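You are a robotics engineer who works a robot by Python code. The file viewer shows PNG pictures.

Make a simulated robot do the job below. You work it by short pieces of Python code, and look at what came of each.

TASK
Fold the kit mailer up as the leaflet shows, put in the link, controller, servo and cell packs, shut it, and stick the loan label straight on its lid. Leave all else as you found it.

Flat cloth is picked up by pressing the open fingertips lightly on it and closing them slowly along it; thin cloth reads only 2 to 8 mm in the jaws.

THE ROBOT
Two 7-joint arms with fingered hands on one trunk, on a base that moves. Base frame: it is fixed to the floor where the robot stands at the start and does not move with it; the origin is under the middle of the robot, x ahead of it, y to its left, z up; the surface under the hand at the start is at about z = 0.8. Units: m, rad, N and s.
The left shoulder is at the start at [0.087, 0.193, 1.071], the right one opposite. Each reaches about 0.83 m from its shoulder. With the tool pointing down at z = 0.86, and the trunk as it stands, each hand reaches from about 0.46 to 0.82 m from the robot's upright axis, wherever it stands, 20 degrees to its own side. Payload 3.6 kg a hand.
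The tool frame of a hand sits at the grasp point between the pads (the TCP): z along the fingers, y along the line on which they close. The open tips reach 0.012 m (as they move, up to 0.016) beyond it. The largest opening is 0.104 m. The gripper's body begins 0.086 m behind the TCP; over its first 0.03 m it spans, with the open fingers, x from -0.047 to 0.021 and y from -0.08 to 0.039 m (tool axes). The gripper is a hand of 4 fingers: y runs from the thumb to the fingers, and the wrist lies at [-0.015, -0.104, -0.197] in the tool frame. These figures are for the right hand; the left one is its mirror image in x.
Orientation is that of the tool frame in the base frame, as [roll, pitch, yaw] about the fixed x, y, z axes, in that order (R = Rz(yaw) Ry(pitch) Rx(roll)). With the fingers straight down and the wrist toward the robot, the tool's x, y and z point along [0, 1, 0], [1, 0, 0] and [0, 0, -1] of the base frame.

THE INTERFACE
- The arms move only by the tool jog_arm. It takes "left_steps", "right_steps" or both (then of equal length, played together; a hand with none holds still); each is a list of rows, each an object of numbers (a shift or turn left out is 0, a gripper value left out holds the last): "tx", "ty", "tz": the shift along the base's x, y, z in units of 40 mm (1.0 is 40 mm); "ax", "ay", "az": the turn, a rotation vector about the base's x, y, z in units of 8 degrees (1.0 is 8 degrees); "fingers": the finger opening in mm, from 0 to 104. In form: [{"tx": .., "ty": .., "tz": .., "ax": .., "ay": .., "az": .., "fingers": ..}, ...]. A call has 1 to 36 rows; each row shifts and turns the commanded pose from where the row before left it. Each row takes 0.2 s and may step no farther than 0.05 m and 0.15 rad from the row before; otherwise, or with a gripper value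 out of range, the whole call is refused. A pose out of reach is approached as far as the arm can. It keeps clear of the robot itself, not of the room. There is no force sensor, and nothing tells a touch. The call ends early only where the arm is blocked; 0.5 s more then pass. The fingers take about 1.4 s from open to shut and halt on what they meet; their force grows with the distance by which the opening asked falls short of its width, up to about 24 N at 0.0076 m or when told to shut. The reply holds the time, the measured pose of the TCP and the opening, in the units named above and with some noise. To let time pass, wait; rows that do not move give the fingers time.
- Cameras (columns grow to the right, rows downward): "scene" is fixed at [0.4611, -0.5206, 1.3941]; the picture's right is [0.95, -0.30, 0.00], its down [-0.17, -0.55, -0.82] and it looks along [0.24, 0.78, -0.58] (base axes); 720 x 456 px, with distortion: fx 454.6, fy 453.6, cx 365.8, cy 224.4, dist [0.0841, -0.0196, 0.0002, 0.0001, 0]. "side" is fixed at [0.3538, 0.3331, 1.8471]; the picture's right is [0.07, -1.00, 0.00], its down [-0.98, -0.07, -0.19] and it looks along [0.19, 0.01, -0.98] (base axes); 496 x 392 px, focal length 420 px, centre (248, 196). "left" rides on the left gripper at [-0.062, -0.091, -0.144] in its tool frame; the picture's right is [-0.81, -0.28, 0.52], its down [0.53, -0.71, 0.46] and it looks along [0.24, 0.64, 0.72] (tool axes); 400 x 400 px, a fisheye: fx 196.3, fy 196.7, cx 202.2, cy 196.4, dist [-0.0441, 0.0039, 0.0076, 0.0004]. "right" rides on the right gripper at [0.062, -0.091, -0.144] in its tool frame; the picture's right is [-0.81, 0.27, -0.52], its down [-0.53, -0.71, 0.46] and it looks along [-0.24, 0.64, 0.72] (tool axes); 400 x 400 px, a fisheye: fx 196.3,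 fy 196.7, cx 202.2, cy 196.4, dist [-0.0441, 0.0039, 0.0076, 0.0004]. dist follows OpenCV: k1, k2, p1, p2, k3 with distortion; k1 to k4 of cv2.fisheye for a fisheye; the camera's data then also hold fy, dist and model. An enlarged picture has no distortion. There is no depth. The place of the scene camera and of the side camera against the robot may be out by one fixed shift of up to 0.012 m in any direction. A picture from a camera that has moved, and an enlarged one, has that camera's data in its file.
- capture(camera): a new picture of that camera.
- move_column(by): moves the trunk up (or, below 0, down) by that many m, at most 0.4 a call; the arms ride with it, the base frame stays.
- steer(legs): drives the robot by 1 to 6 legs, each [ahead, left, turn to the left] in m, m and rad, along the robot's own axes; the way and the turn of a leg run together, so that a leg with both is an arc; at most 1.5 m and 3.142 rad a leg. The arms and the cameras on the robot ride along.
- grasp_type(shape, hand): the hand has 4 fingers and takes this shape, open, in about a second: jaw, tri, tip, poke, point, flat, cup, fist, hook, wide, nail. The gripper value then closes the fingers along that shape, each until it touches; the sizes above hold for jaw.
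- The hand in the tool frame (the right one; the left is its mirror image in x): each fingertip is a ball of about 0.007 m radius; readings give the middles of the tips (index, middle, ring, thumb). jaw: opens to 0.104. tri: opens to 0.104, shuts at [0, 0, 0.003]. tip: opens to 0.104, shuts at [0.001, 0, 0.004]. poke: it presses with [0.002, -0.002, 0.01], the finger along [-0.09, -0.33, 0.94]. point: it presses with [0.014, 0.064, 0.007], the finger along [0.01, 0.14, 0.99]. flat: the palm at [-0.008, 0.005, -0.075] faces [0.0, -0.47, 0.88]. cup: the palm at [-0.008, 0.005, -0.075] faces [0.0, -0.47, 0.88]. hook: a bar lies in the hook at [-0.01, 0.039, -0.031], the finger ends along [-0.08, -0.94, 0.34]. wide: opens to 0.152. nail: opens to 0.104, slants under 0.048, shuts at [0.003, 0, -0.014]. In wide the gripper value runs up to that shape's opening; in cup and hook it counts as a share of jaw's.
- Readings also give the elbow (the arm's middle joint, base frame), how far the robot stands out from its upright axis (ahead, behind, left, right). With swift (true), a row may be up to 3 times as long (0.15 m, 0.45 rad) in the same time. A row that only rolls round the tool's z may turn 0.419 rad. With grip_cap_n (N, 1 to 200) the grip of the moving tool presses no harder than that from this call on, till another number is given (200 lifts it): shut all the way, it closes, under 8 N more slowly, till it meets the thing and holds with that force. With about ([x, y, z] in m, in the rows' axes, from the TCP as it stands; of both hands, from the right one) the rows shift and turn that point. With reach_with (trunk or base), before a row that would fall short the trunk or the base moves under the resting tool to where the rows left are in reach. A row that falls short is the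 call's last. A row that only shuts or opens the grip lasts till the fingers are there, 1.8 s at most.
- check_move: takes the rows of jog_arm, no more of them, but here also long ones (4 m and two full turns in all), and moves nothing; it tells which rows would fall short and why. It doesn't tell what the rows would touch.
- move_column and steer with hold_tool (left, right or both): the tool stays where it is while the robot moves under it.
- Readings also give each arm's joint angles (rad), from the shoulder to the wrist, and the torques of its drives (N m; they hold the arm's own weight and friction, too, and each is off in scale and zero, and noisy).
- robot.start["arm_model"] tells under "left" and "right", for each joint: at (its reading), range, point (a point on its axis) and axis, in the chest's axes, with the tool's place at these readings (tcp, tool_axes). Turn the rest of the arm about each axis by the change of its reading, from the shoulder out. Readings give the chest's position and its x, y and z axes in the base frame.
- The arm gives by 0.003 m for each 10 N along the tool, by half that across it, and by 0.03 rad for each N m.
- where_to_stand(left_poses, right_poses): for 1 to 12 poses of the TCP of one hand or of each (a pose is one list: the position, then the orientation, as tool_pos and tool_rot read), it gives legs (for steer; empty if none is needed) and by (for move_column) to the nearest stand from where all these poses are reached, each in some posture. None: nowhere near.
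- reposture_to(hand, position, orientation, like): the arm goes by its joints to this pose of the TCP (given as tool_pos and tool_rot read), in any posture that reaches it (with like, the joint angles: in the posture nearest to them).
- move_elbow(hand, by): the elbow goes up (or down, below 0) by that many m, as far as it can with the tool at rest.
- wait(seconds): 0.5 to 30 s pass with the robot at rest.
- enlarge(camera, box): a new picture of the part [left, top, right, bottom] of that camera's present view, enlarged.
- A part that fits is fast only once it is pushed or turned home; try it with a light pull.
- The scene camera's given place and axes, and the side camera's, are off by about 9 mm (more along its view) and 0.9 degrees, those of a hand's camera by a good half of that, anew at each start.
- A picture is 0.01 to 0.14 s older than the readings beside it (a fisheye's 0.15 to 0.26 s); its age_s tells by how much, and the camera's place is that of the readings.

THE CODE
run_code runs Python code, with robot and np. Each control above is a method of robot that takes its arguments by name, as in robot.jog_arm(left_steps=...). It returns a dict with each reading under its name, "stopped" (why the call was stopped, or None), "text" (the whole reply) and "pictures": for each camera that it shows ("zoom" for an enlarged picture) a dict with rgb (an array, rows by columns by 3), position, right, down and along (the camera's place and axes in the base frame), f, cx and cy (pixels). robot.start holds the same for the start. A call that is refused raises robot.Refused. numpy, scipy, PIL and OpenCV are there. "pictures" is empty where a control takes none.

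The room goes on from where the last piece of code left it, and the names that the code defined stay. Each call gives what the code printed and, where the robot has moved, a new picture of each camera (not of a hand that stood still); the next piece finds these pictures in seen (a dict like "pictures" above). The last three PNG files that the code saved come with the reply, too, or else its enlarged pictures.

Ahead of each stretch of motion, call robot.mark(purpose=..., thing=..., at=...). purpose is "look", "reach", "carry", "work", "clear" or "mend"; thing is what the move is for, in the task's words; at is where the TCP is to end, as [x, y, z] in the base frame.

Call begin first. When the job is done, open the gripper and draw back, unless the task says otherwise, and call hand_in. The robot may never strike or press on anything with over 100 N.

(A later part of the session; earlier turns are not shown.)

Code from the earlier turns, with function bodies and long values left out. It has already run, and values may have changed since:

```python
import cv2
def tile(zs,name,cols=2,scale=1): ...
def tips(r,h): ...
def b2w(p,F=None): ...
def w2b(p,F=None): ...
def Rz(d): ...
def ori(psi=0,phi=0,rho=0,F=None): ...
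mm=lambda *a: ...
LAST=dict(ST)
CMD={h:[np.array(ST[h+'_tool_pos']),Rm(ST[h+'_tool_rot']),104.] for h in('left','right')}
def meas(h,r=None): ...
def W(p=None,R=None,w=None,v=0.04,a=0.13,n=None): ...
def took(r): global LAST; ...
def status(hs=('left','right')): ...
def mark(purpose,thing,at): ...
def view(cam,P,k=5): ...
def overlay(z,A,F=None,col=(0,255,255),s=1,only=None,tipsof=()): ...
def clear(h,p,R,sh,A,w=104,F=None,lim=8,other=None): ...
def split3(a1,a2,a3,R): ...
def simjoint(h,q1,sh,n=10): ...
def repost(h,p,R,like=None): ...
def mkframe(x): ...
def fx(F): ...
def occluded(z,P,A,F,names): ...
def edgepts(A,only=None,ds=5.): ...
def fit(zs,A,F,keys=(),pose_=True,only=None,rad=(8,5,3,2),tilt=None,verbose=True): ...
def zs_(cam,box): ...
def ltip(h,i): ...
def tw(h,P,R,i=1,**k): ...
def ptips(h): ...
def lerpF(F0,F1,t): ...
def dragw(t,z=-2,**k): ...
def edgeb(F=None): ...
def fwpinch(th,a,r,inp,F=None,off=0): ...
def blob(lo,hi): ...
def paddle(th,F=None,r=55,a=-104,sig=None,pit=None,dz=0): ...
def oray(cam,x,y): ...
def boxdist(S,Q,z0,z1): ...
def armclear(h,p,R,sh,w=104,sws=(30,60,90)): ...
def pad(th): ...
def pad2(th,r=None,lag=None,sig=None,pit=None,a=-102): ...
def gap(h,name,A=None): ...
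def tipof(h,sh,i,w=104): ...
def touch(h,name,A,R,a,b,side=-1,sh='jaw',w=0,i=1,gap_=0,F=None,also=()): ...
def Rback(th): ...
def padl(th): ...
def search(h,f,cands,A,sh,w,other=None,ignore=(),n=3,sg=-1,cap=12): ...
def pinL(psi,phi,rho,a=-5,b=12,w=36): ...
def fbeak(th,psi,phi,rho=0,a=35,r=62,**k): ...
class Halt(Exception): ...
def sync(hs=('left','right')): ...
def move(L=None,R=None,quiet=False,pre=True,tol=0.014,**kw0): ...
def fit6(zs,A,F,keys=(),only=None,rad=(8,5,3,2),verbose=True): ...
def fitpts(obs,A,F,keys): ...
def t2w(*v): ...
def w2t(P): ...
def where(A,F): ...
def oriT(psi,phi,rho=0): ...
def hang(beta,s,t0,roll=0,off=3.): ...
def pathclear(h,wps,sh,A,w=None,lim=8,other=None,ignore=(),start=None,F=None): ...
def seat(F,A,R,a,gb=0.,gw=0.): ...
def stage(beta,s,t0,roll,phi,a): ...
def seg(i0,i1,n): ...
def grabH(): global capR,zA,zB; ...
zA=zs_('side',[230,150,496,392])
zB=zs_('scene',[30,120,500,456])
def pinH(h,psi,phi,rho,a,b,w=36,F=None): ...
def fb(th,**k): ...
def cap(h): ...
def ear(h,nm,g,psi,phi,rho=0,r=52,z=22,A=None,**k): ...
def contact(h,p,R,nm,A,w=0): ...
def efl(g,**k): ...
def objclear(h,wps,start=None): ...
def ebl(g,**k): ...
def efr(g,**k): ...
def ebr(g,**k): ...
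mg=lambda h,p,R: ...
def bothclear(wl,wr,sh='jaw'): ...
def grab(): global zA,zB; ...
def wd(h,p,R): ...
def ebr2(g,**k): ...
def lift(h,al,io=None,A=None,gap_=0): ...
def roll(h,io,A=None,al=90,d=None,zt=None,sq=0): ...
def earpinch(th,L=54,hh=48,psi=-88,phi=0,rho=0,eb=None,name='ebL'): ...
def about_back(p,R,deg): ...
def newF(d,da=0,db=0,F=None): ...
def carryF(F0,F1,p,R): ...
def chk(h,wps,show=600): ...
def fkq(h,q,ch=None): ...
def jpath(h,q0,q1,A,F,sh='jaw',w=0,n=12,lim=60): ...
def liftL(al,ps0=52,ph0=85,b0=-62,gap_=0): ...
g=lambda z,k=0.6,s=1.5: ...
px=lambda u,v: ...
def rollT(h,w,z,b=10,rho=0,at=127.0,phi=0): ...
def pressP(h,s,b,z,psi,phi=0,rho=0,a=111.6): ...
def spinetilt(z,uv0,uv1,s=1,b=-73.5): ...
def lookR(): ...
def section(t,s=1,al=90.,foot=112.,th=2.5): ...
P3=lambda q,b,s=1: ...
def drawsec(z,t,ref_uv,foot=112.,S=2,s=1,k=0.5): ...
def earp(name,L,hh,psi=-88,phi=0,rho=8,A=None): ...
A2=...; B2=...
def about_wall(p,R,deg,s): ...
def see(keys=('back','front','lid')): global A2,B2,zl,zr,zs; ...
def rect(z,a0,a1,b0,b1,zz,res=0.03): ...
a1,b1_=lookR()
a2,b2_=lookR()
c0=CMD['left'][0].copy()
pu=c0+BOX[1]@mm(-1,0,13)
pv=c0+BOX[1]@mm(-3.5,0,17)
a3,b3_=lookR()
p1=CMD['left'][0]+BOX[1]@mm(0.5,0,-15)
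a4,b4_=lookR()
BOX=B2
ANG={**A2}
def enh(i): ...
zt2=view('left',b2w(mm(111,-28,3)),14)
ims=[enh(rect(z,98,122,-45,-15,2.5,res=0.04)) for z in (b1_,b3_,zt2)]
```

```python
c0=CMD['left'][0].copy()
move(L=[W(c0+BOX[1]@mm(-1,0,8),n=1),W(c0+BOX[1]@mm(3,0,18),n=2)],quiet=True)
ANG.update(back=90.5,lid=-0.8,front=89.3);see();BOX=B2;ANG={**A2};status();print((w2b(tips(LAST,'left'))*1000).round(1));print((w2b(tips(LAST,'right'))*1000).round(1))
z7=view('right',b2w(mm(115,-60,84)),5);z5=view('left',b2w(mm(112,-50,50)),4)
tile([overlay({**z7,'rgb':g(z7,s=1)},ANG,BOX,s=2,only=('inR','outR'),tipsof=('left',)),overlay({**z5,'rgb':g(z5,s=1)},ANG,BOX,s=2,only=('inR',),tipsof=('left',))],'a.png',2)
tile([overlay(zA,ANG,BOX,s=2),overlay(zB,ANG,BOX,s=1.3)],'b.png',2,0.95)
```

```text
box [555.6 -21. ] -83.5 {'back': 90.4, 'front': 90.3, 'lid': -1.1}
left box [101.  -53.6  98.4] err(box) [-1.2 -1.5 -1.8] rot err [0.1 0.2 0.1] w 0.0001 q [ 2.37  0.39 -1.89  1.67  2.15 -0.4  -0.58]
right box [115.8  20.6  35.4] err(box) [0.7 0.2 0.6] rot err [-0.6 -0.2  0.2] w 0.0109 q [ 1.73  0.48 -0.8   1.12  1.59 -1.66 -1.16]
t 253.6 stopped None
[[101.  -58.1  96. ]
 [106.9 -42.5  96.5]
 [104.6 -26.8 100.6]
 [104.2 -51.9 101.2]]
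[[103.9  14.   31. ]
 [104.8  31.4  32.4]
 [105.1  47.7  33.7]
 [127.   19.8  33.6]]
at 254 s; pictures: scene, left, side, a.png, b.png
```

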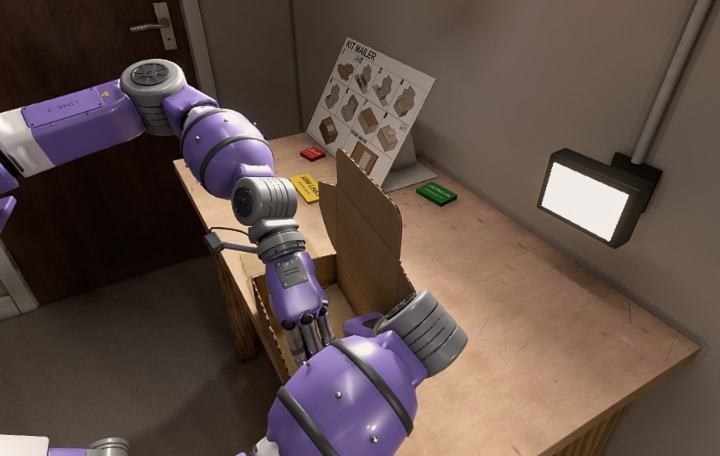

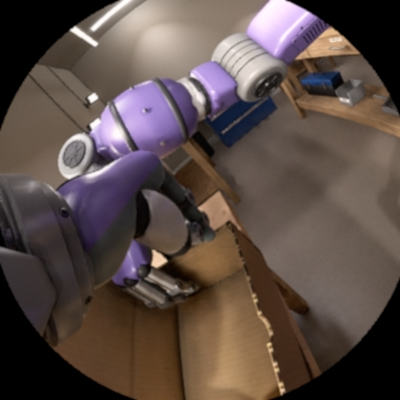

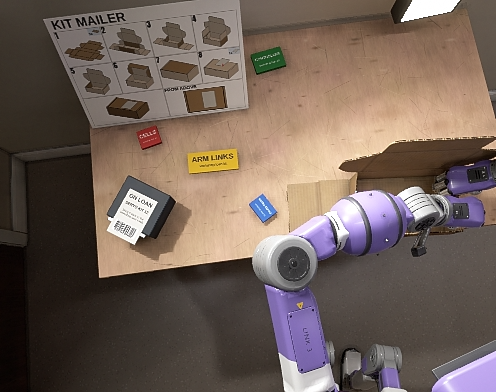

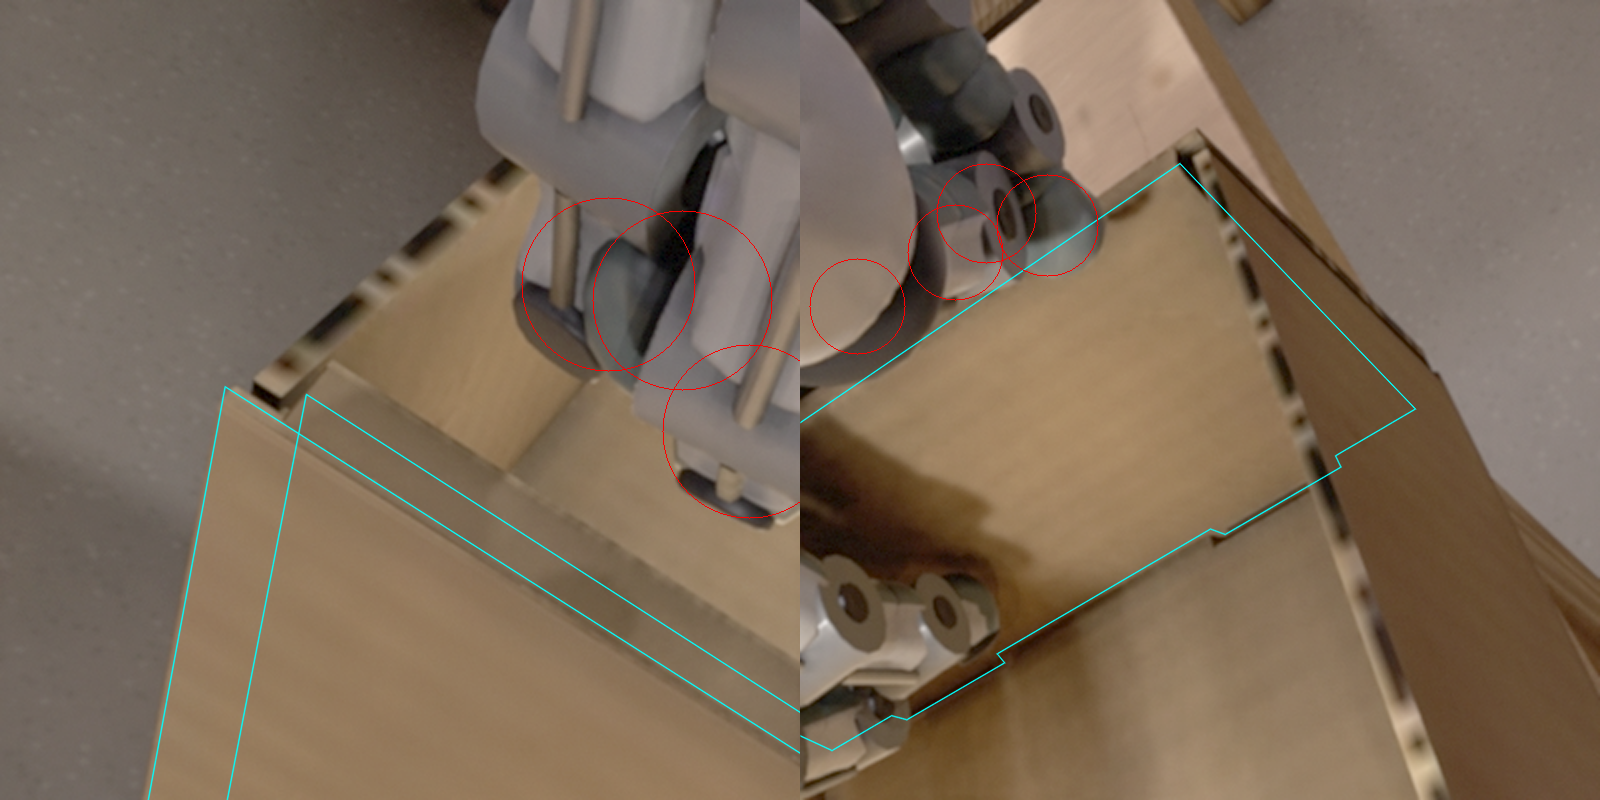

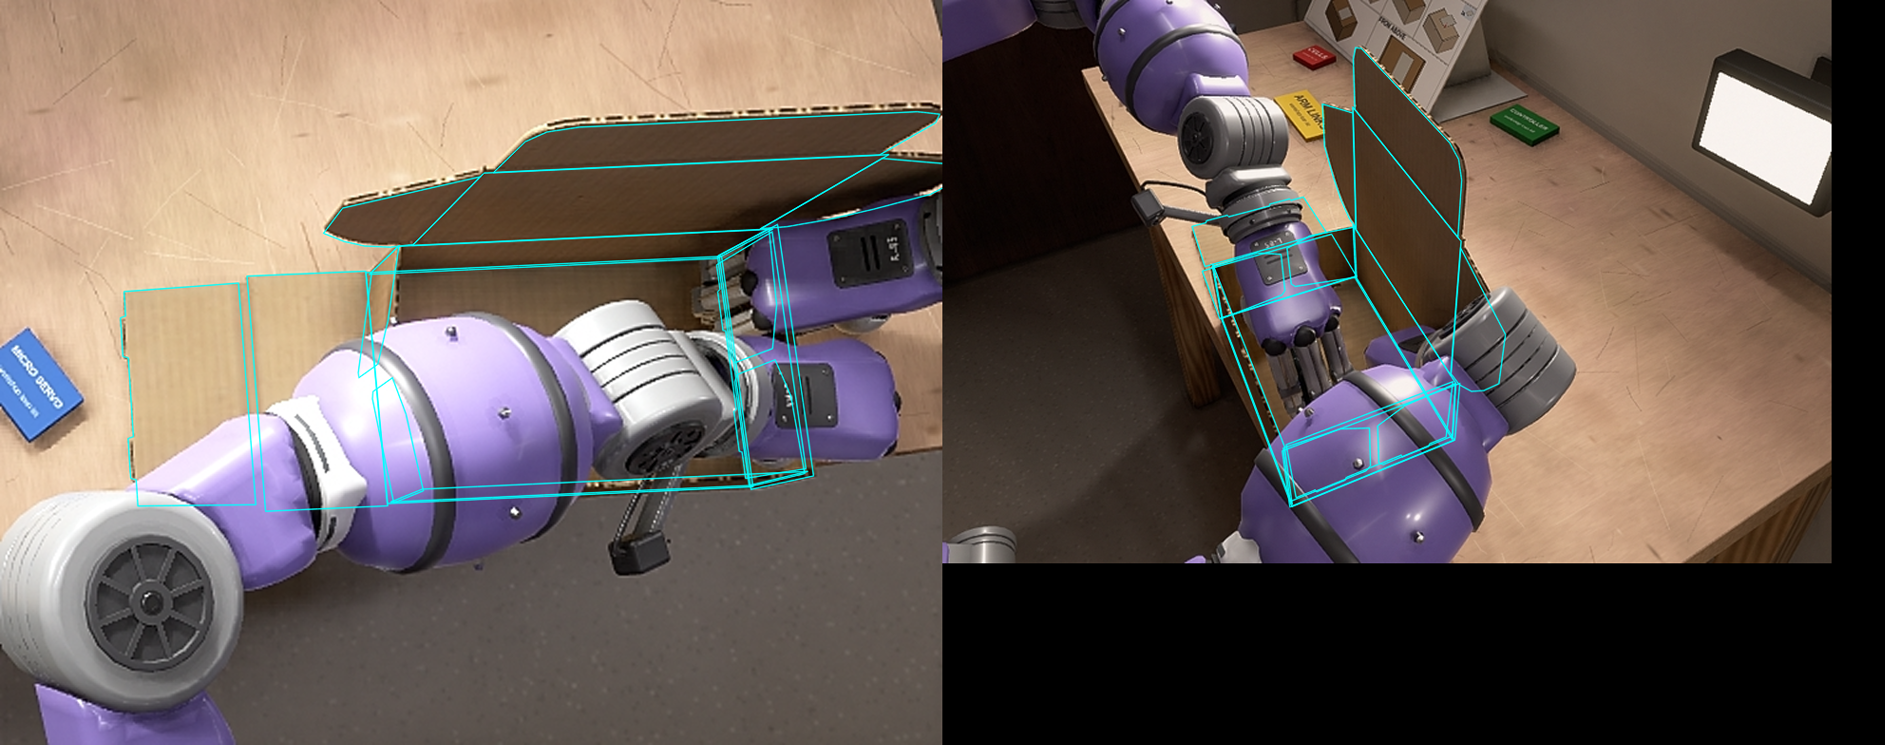

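```python
RP2=ori(-90,27,3)
def pp2(z,a=112.5,b=-58): return b2w(mm(a,b,z))-RP2@tipof('left','jaw',0,20)
print(clear('left',pp2(88),RP2,'jaw',ANG,w=20,lim=8,other=('right',*meas('right'),'jaw',11)))
mark('work','kit mailer, press right tabs into the slots',pp2(80))
move(L=[W(pp2(98,a=113),RP2,w=20,n=3)]);T=w2b(tips(LAST,'left'))*1000;print(T.round(1))
z7=view('right',b2w(mm(115,-55,84)),5);z5=view('left',b2w(mm(112,-50,70)),5)
tile([g(z7,s=2),g(z5,s=2)],'a.png',2)
```

```text
{('efR', 0): 4.1, ('efR', 1): 5.0, ('outR', 0): 2.6, ('outR', 1): 2.2, ('outR', 2): 7.0, ('inR', 0): -0.0, ('inR', 1): -0.1, ('inR', 2): 4.9, ('hand', 12, 20): 18.2}
left box [ 96.8 -53.4  93.1] err(box) [ 0.7 -1.1 -0.2] rot err [ 0.2  0.2 -0.1] w 0.0183 q [ 2.19  0.5  -1.75  1.71  2.17 -0.35 -0.74]
t 254.7 stopped None
[[113.  -59.4  97.3]
 [113.4 -42.9  97.7]
 [112.8 -26.7 102.5]
 [ 82.4 -52.5  83.6]]
at 255 s; pictures: scene, left, side, a.png
```

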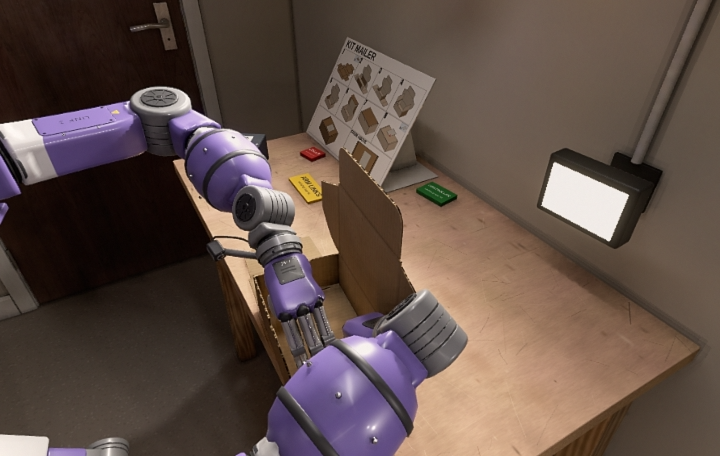

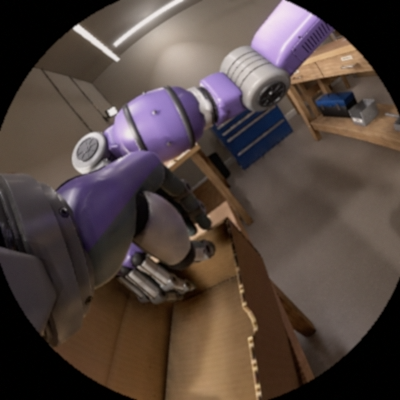

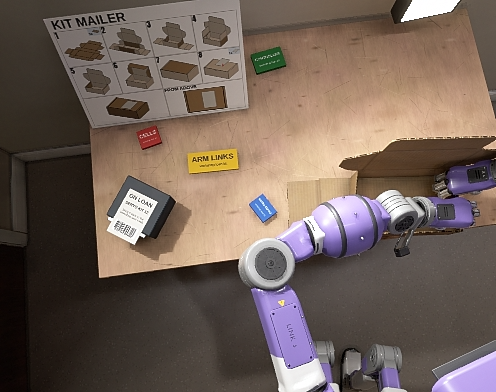

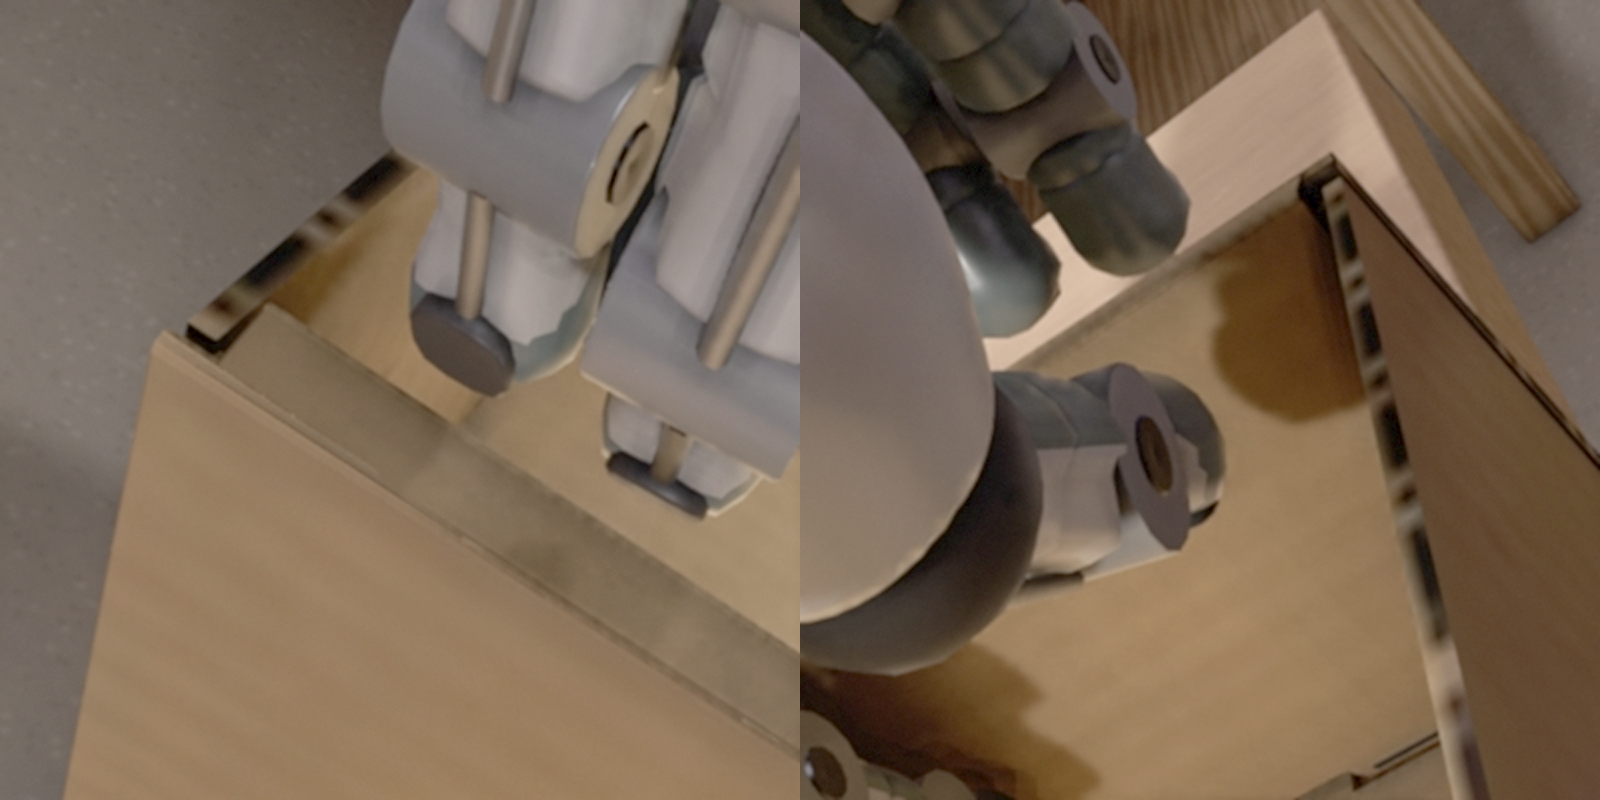

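```python
move(L=[W(pp2(91,a=112.2),n=1),W(pp2(79,a=111.5),v=0.004)]);T=w2b(tips(LAST,'left'))*1000;print(T.round(1));status(('right',));print((w2b(tips(LAST,'right'))*1000).round(1))
a5,b5_=lookR();z7=view('right',b2w(mm(115,-55,84)),5)
tile([g(z7,s=2),g(a5,s=2),g(b4_,s=2),g(b5_,s=2)],'a.png',2)
```

```text
left box [ 93.  -53.1  84.4] err(box) [-1.6 -0.8 10.1] rot err [ 0.7 -1.   0.2] w 0.0217 q [ 2.16  0.51 -1.76  1.71  2.2  -0.32 -0.8 ]
t 256.1 stopped None
[[110.8 -59.7  88.7]
 [111.2 -42.5  90.6]
 [108.7 -26.4  94.4]
 [ 78.9 -52.2  74.2]]
right box [114.8  20.3  35.1] err(box) [-0.2 -0.1  0.3] rot err [-0.6 -0.2  0.2] w 0.0108 q [ 1.73  0.48 -0.8   1.11  1.59 -1.66 -1.16]
t 256.1 stopped None
[[102.9  13.7  30.7]
 [104.6  30.3  31.9]
 [104.7  47.2  34.4]
 [125.8  20.1  33.2]]
at 257 s; pictures: scene, left, side, a.png
```

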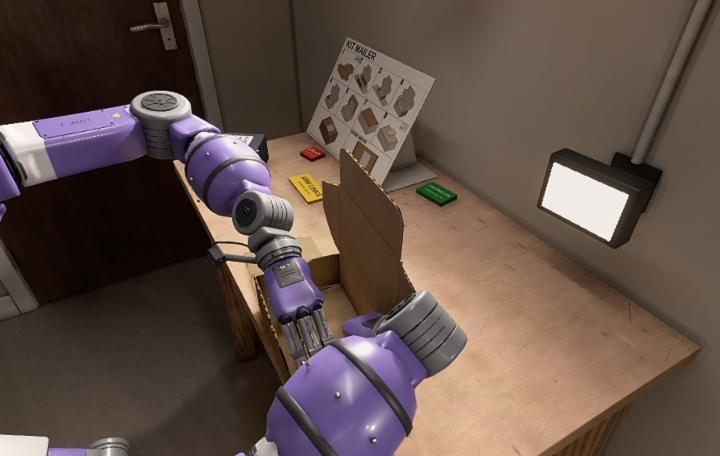

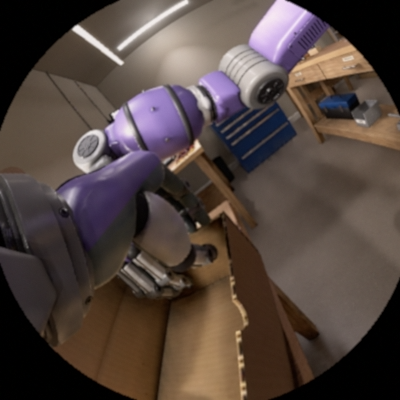

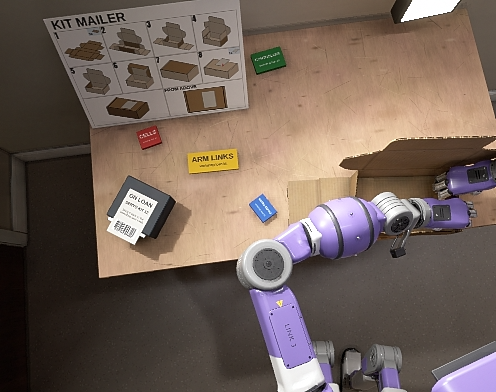

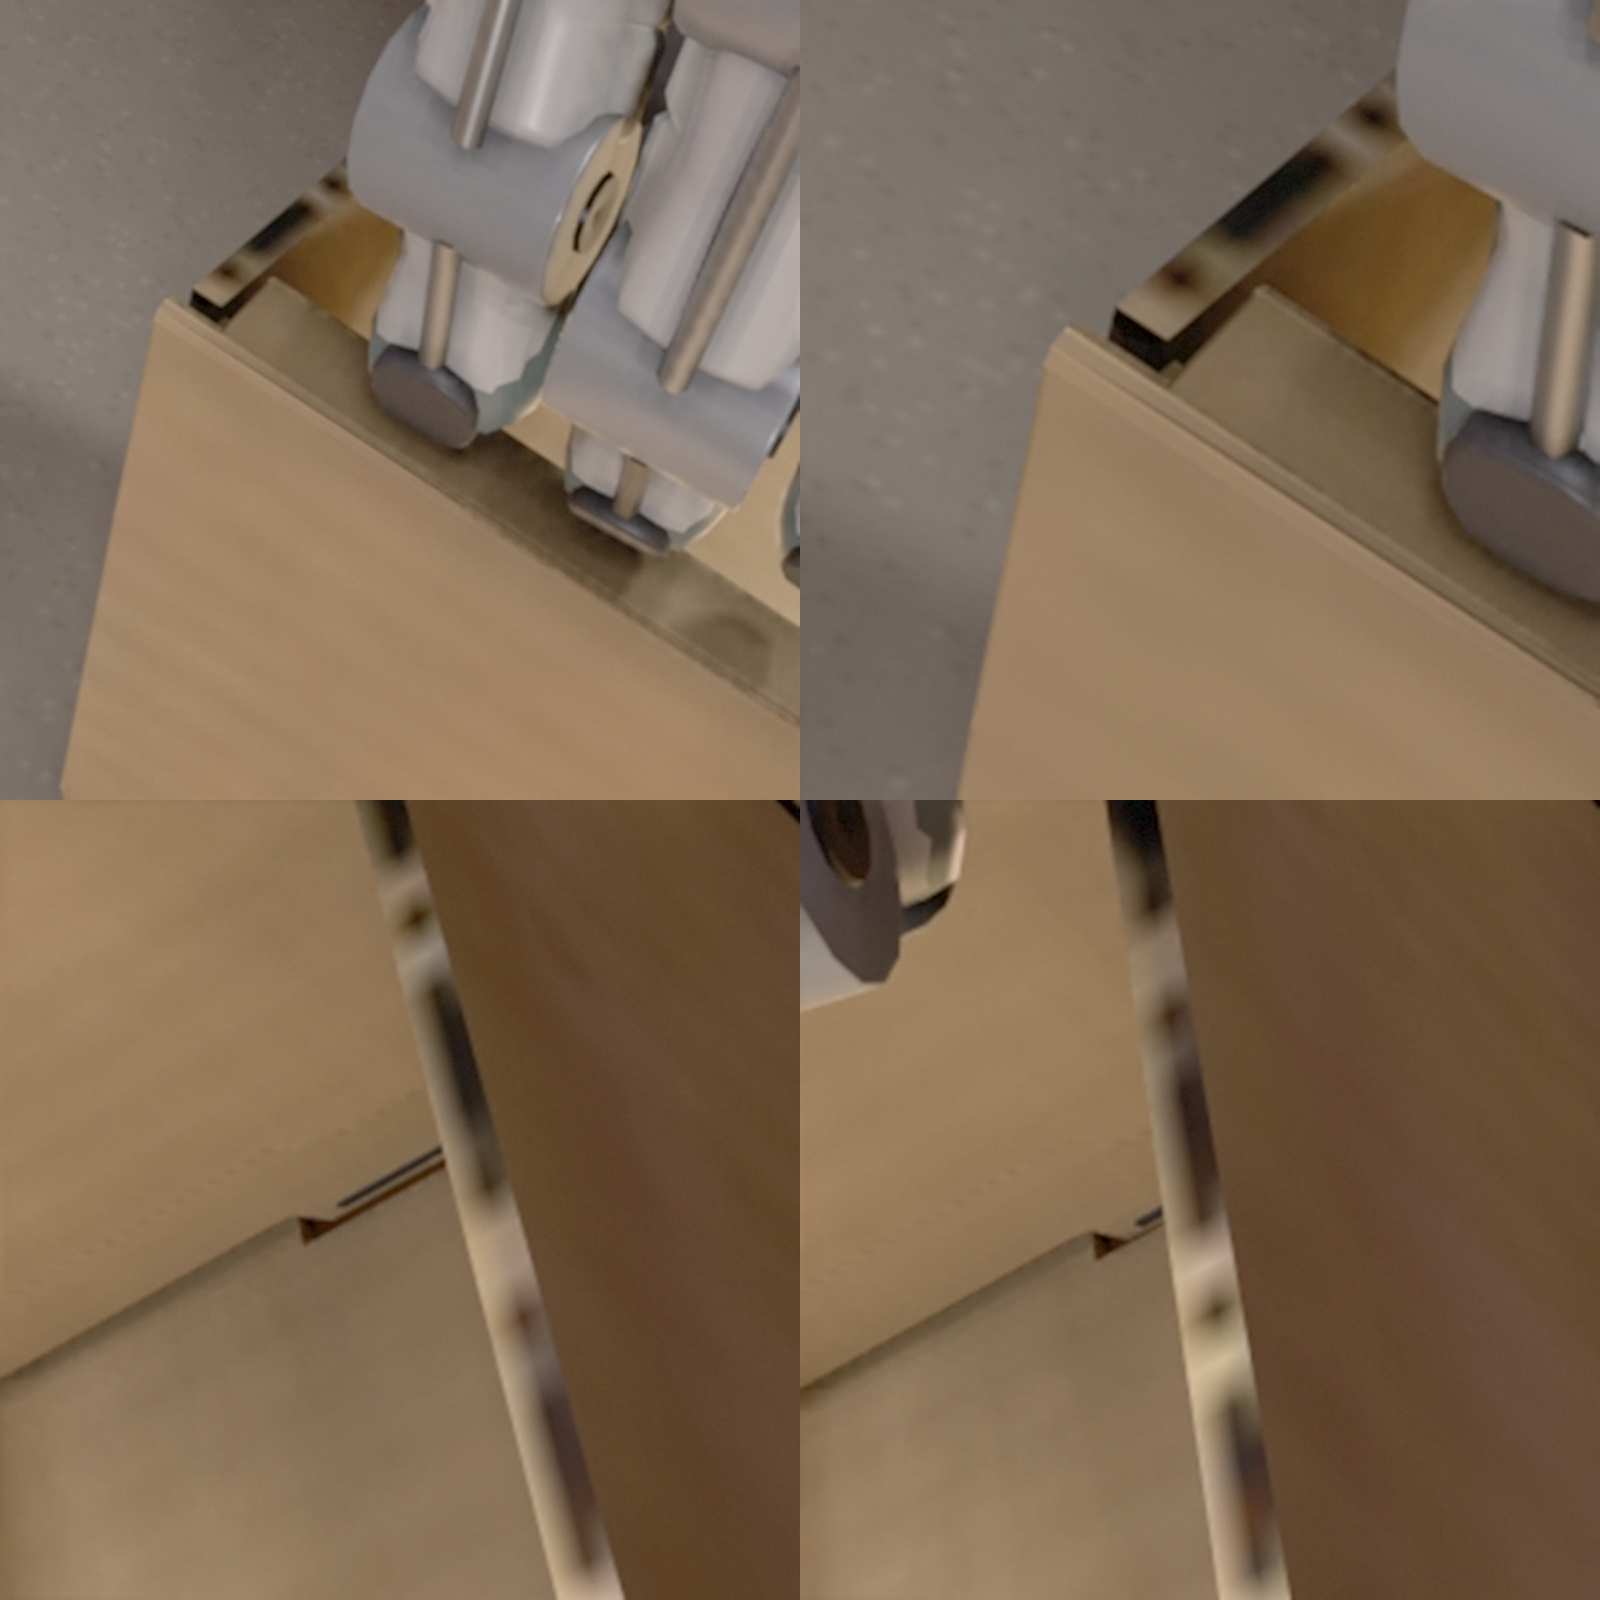

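```python
mark('clear','kit mailer, right wall (try the lock)',pp2(98))
move(R=[W(w=22,n=1),W(n=2)],L=[W(n=2),W(pp2(98,a=111.5),n=3)],tol=0.02)
r=robot.wait(seconds=1.0);took(r)
print((w2b(tips(LAST,'right'))*1000).round(1))
a6,b6_=lookR();z5=view('left',b2w(mm(108,0,25)),4.5)
tile([g(z5,s=2),g(a6,s=2),g(b5_,s=2),g(b6_,s=2)],'a.png',2)
```

```text
left box [ 94.5 -53.   90.8] err(box) [-0.1 -0.8 -2.5] rot err [ 0.2  0.  -0.2] w 0.0183 q [ 2.2   0.5  -1.76  1.71  2.2  -0.34 -0.76]
right box [116.8  21.3  36.4] err(box) [1.7 0.9 1.6] rot err [-0.6 -0.2  0.2] w 0.0224 q [ 1.73  0.49 -0.8   1.12  1.59 -1.66 -1.16]
t 258.4 stopped None
[[ 98.   15.6  32.5]
 [ 98.8  32.9  31.3]
 [ 97.8  47.2  34.3]
 [136.9  21.4  33.1]]
at 259 s; pictures: scene, right, left, side, a.png
```

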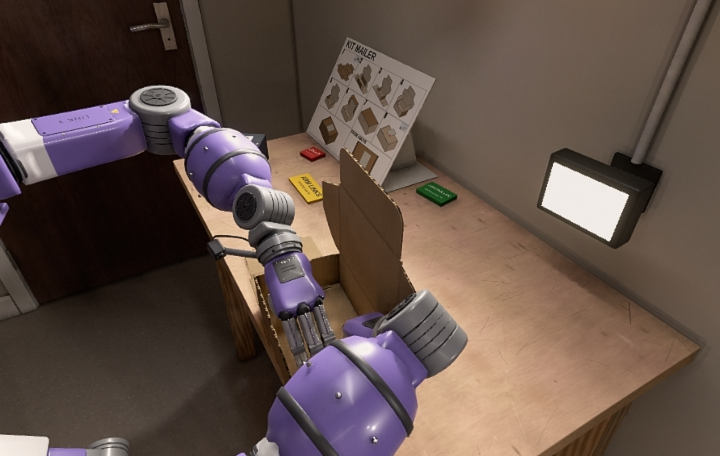

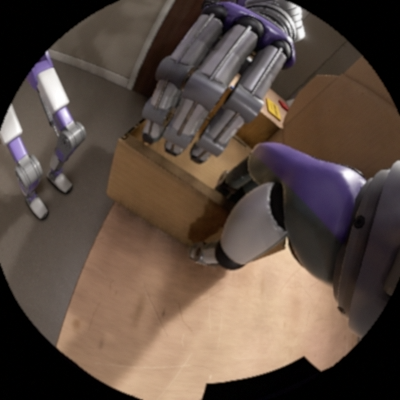

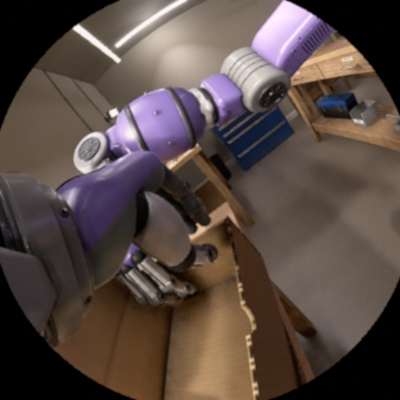

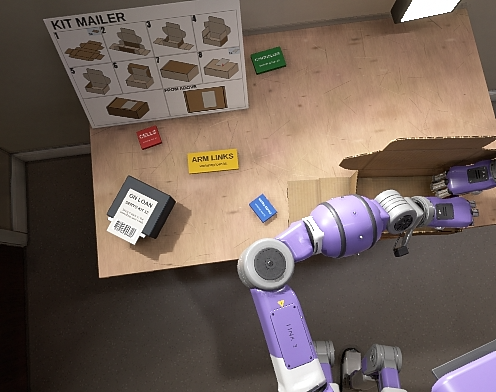

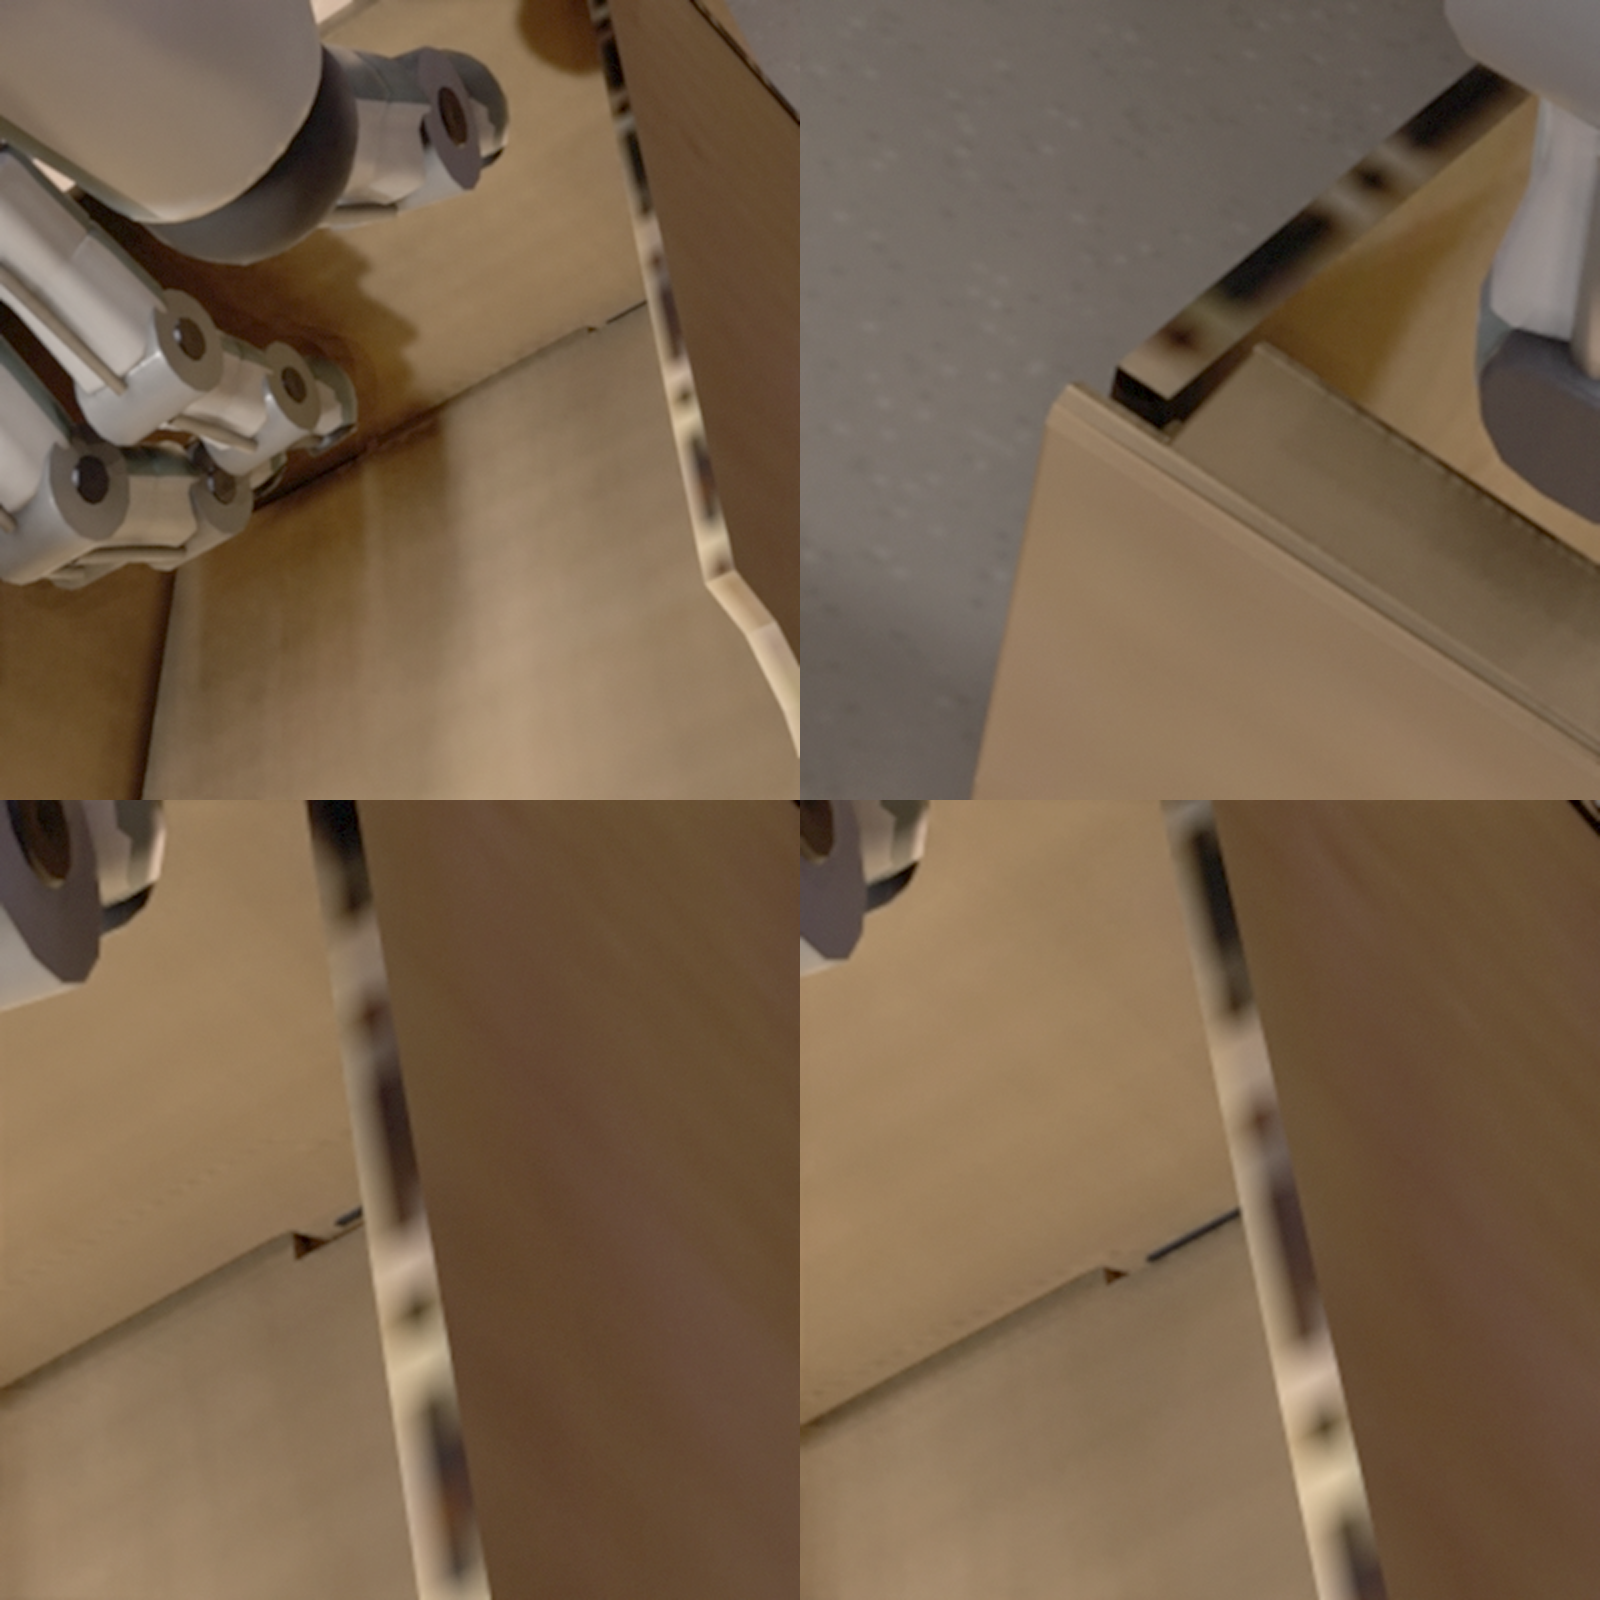

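```python
mark('work','kit mailer, press right tabs into the slots',pp2(76))
move(L=[W(pp2(91,a=112.2),n=1),W(pp2(75.5,a=112),v=0.004),W(n=2)]);T=w2b(tips(LAST,'left'))*1000;print(T.round(1))
a7,b7_=lookR()
tile([g(a6,s=2),g(a7,s=2),g(b6_,s=2),g(b7_,s=2)],'a.png',2)
```

```text
left box [ 93.6 -53.1  83.5] err(box) [-1.5 -0.9 12.7] rot err [ 0.9 -1.6 -0. ] w 0.0212 q [ 2.14  0.51 -1.74  1.71  2.18 -0.33 -0.8 ]
t 261.3 stopped None
[[111.  -59.5  88.9]
 [111.6 -41.7  89.5]
 [109.3 -26.6  93.8]
 [ 79.6 -52.1  73.2]]
at 261 s; pictures: scene, left, side, a.png
```

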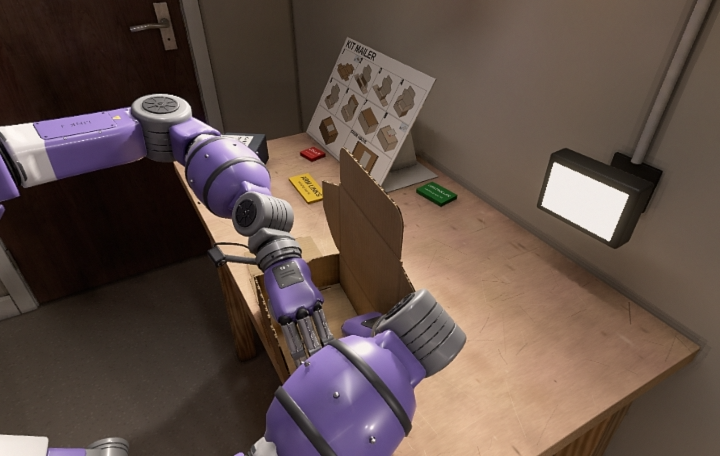

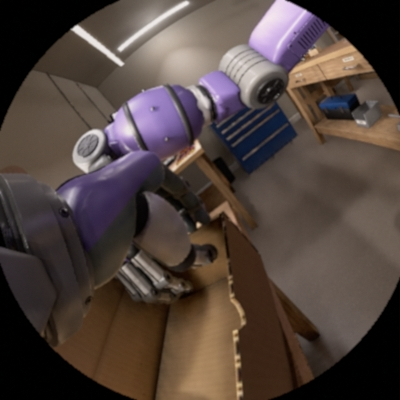

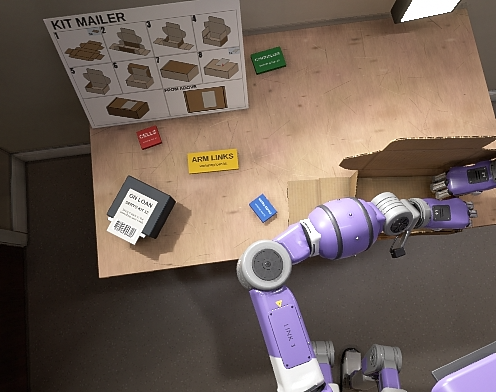

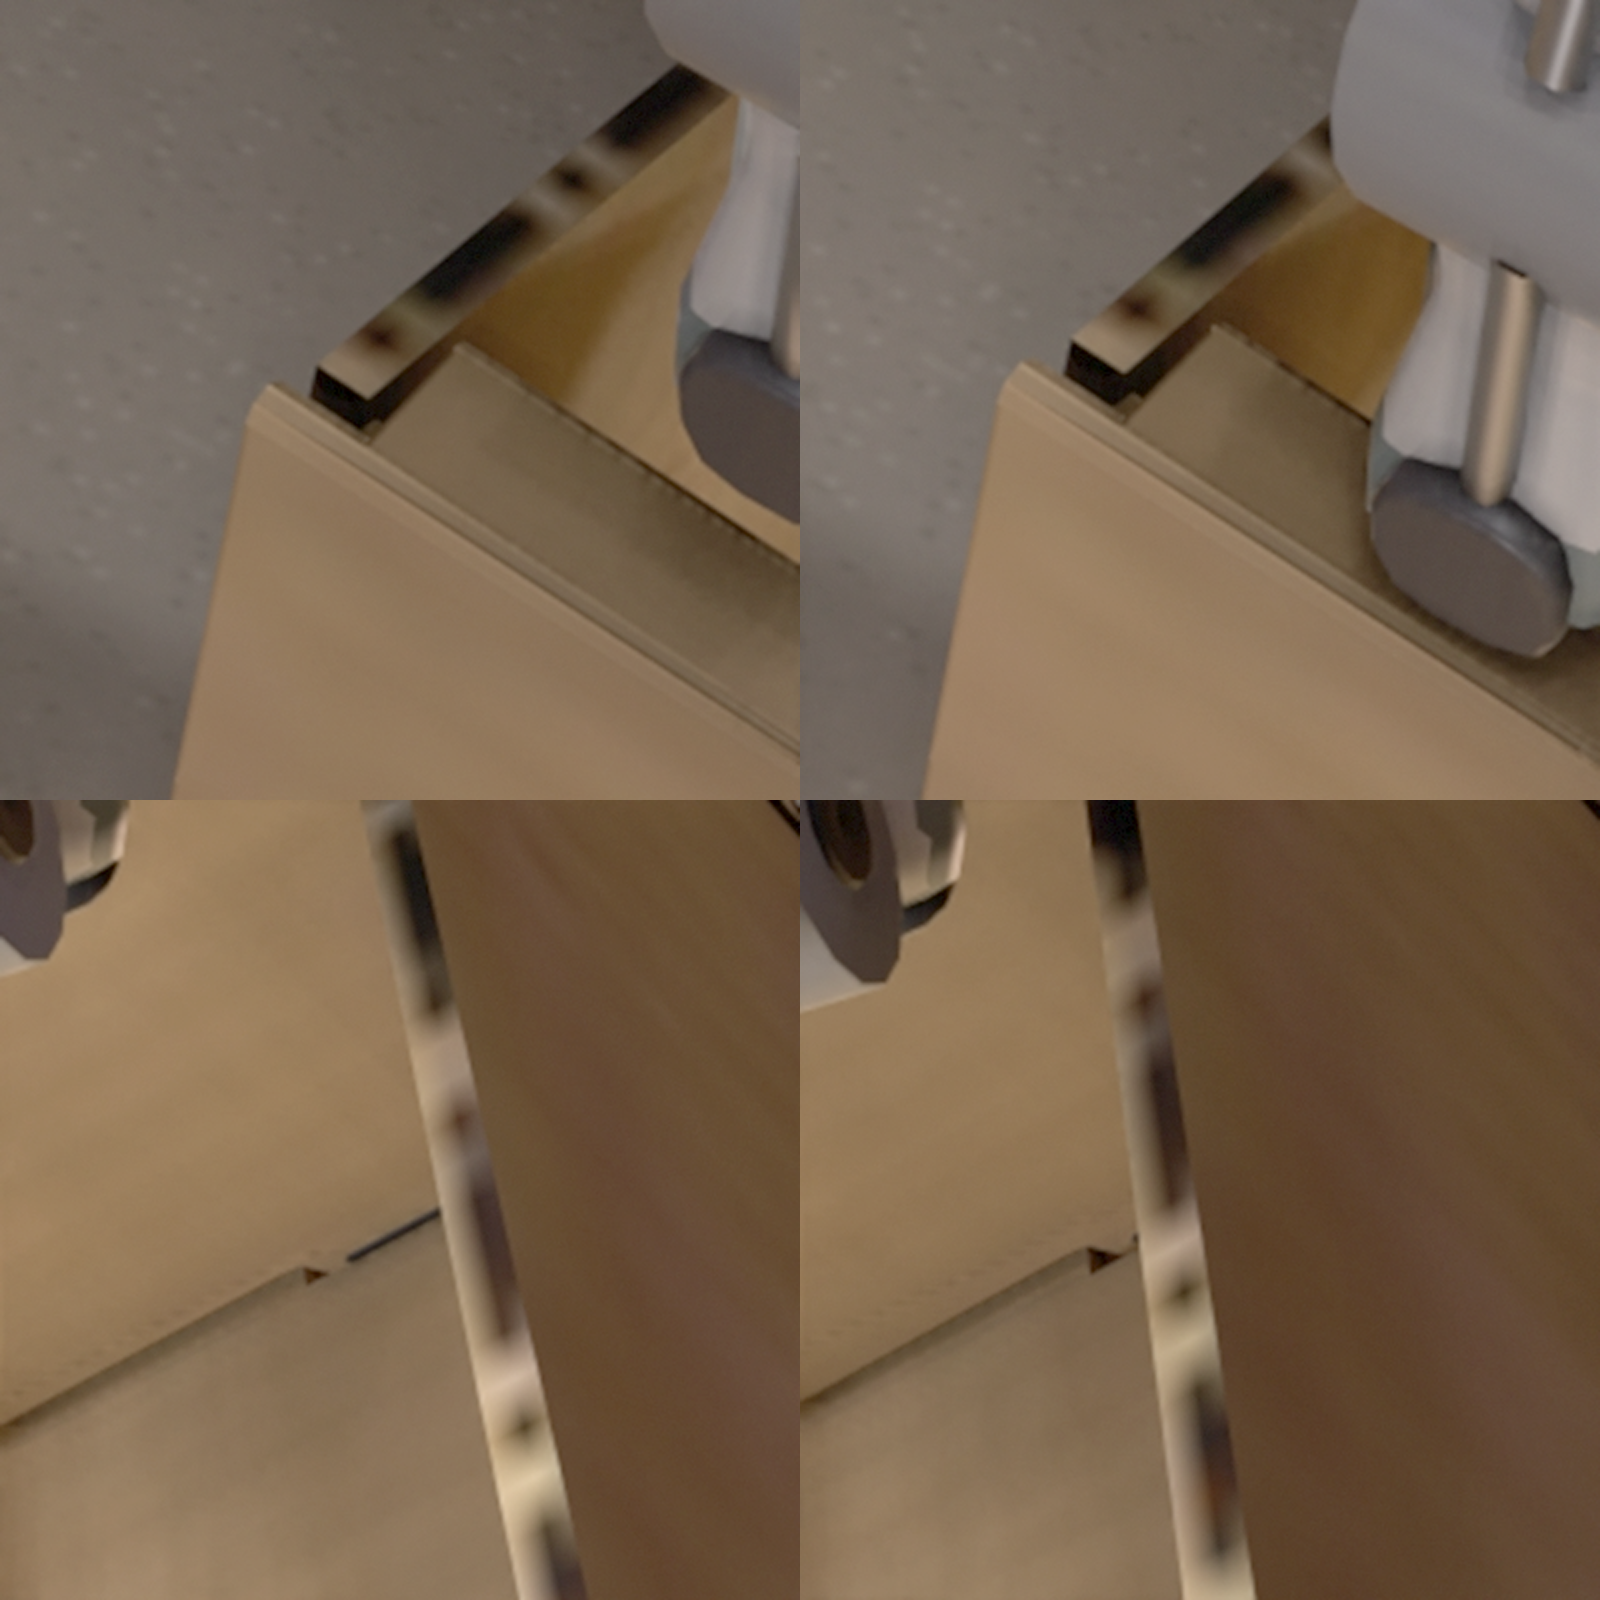

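```python
see(('back','front','lid','ebL'));BOX=B2;ANG={**A2};print(edgeb())
def swingF(d,F=None,piv=(115,20)):
    F=F or BOX;c=b2w(mm(piv[0],piv[1],0),F);Q=Rz(d);return c+Q@(F[0]-c),Q@F[1]
for d in (11,12,13): print(d,edgeb(swingF(d)))
Rp=ori(-88,4,8);pp,_=touch('left','front',ANG,Rp,-62,-130,+1,'jaw',12,0,gap_=0)
print((w2b(pp)*1000).round(0),clear('left',pp,Rp,'jaw',ANG,w=12,lim=15))
pre=pp+BOX[1]@mm(0,7,0)
wl=[W(pp2(100,a=110),n=2),W(b2w(mm(40,-48,100)),ori(-89,18,5),w=14),W(b2w(mm(-45,-48,76)),Rp,w=12),W(pre,v=0.03)]
pathclear('left',wl[1:],'jaw',ANG,lim=15,start=(wl[0]['p'],RP2,20.),other=('right',*meas('right'),'jaw',11))
t=chk('left',wl+[W(*carryF(BOX,swingF(12.5),pp,Rp))],200)
```

```text
box [558.4 -20.7] -84.8 {'back': 90.1, 'front': 90.9, 'lid': -0.6, 'ebL': 83.2}
[-111.8, -102.9, -93.8, -85.1, -80.7, -67.5]
11 [-35.4, -42.0, -48.6, -55.0, -58.3, -67.9]
12 [-28.6, -36.6, -44.7, -52.4, -56.4, -68.1]
13 [-21.8, -31.2, -40.7, -49.8, -54.5, -68.3]
[-76. -57.  57.] {('front', 0): 6.2, ('front', 10): 0.0, ('front', 3): 10.6, ('front', 13): 0.8, ('efL', 13): -2.5}
left worst {'hand': (15.7, (12, 20), 0), 'front': (7.0, (10,), 6), 'efL': (-1.6, (13,), 6)}
every row is in reach
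left
at 261 s; pictures: scene, side, 768_zoom.png, 769_zoom.png
```

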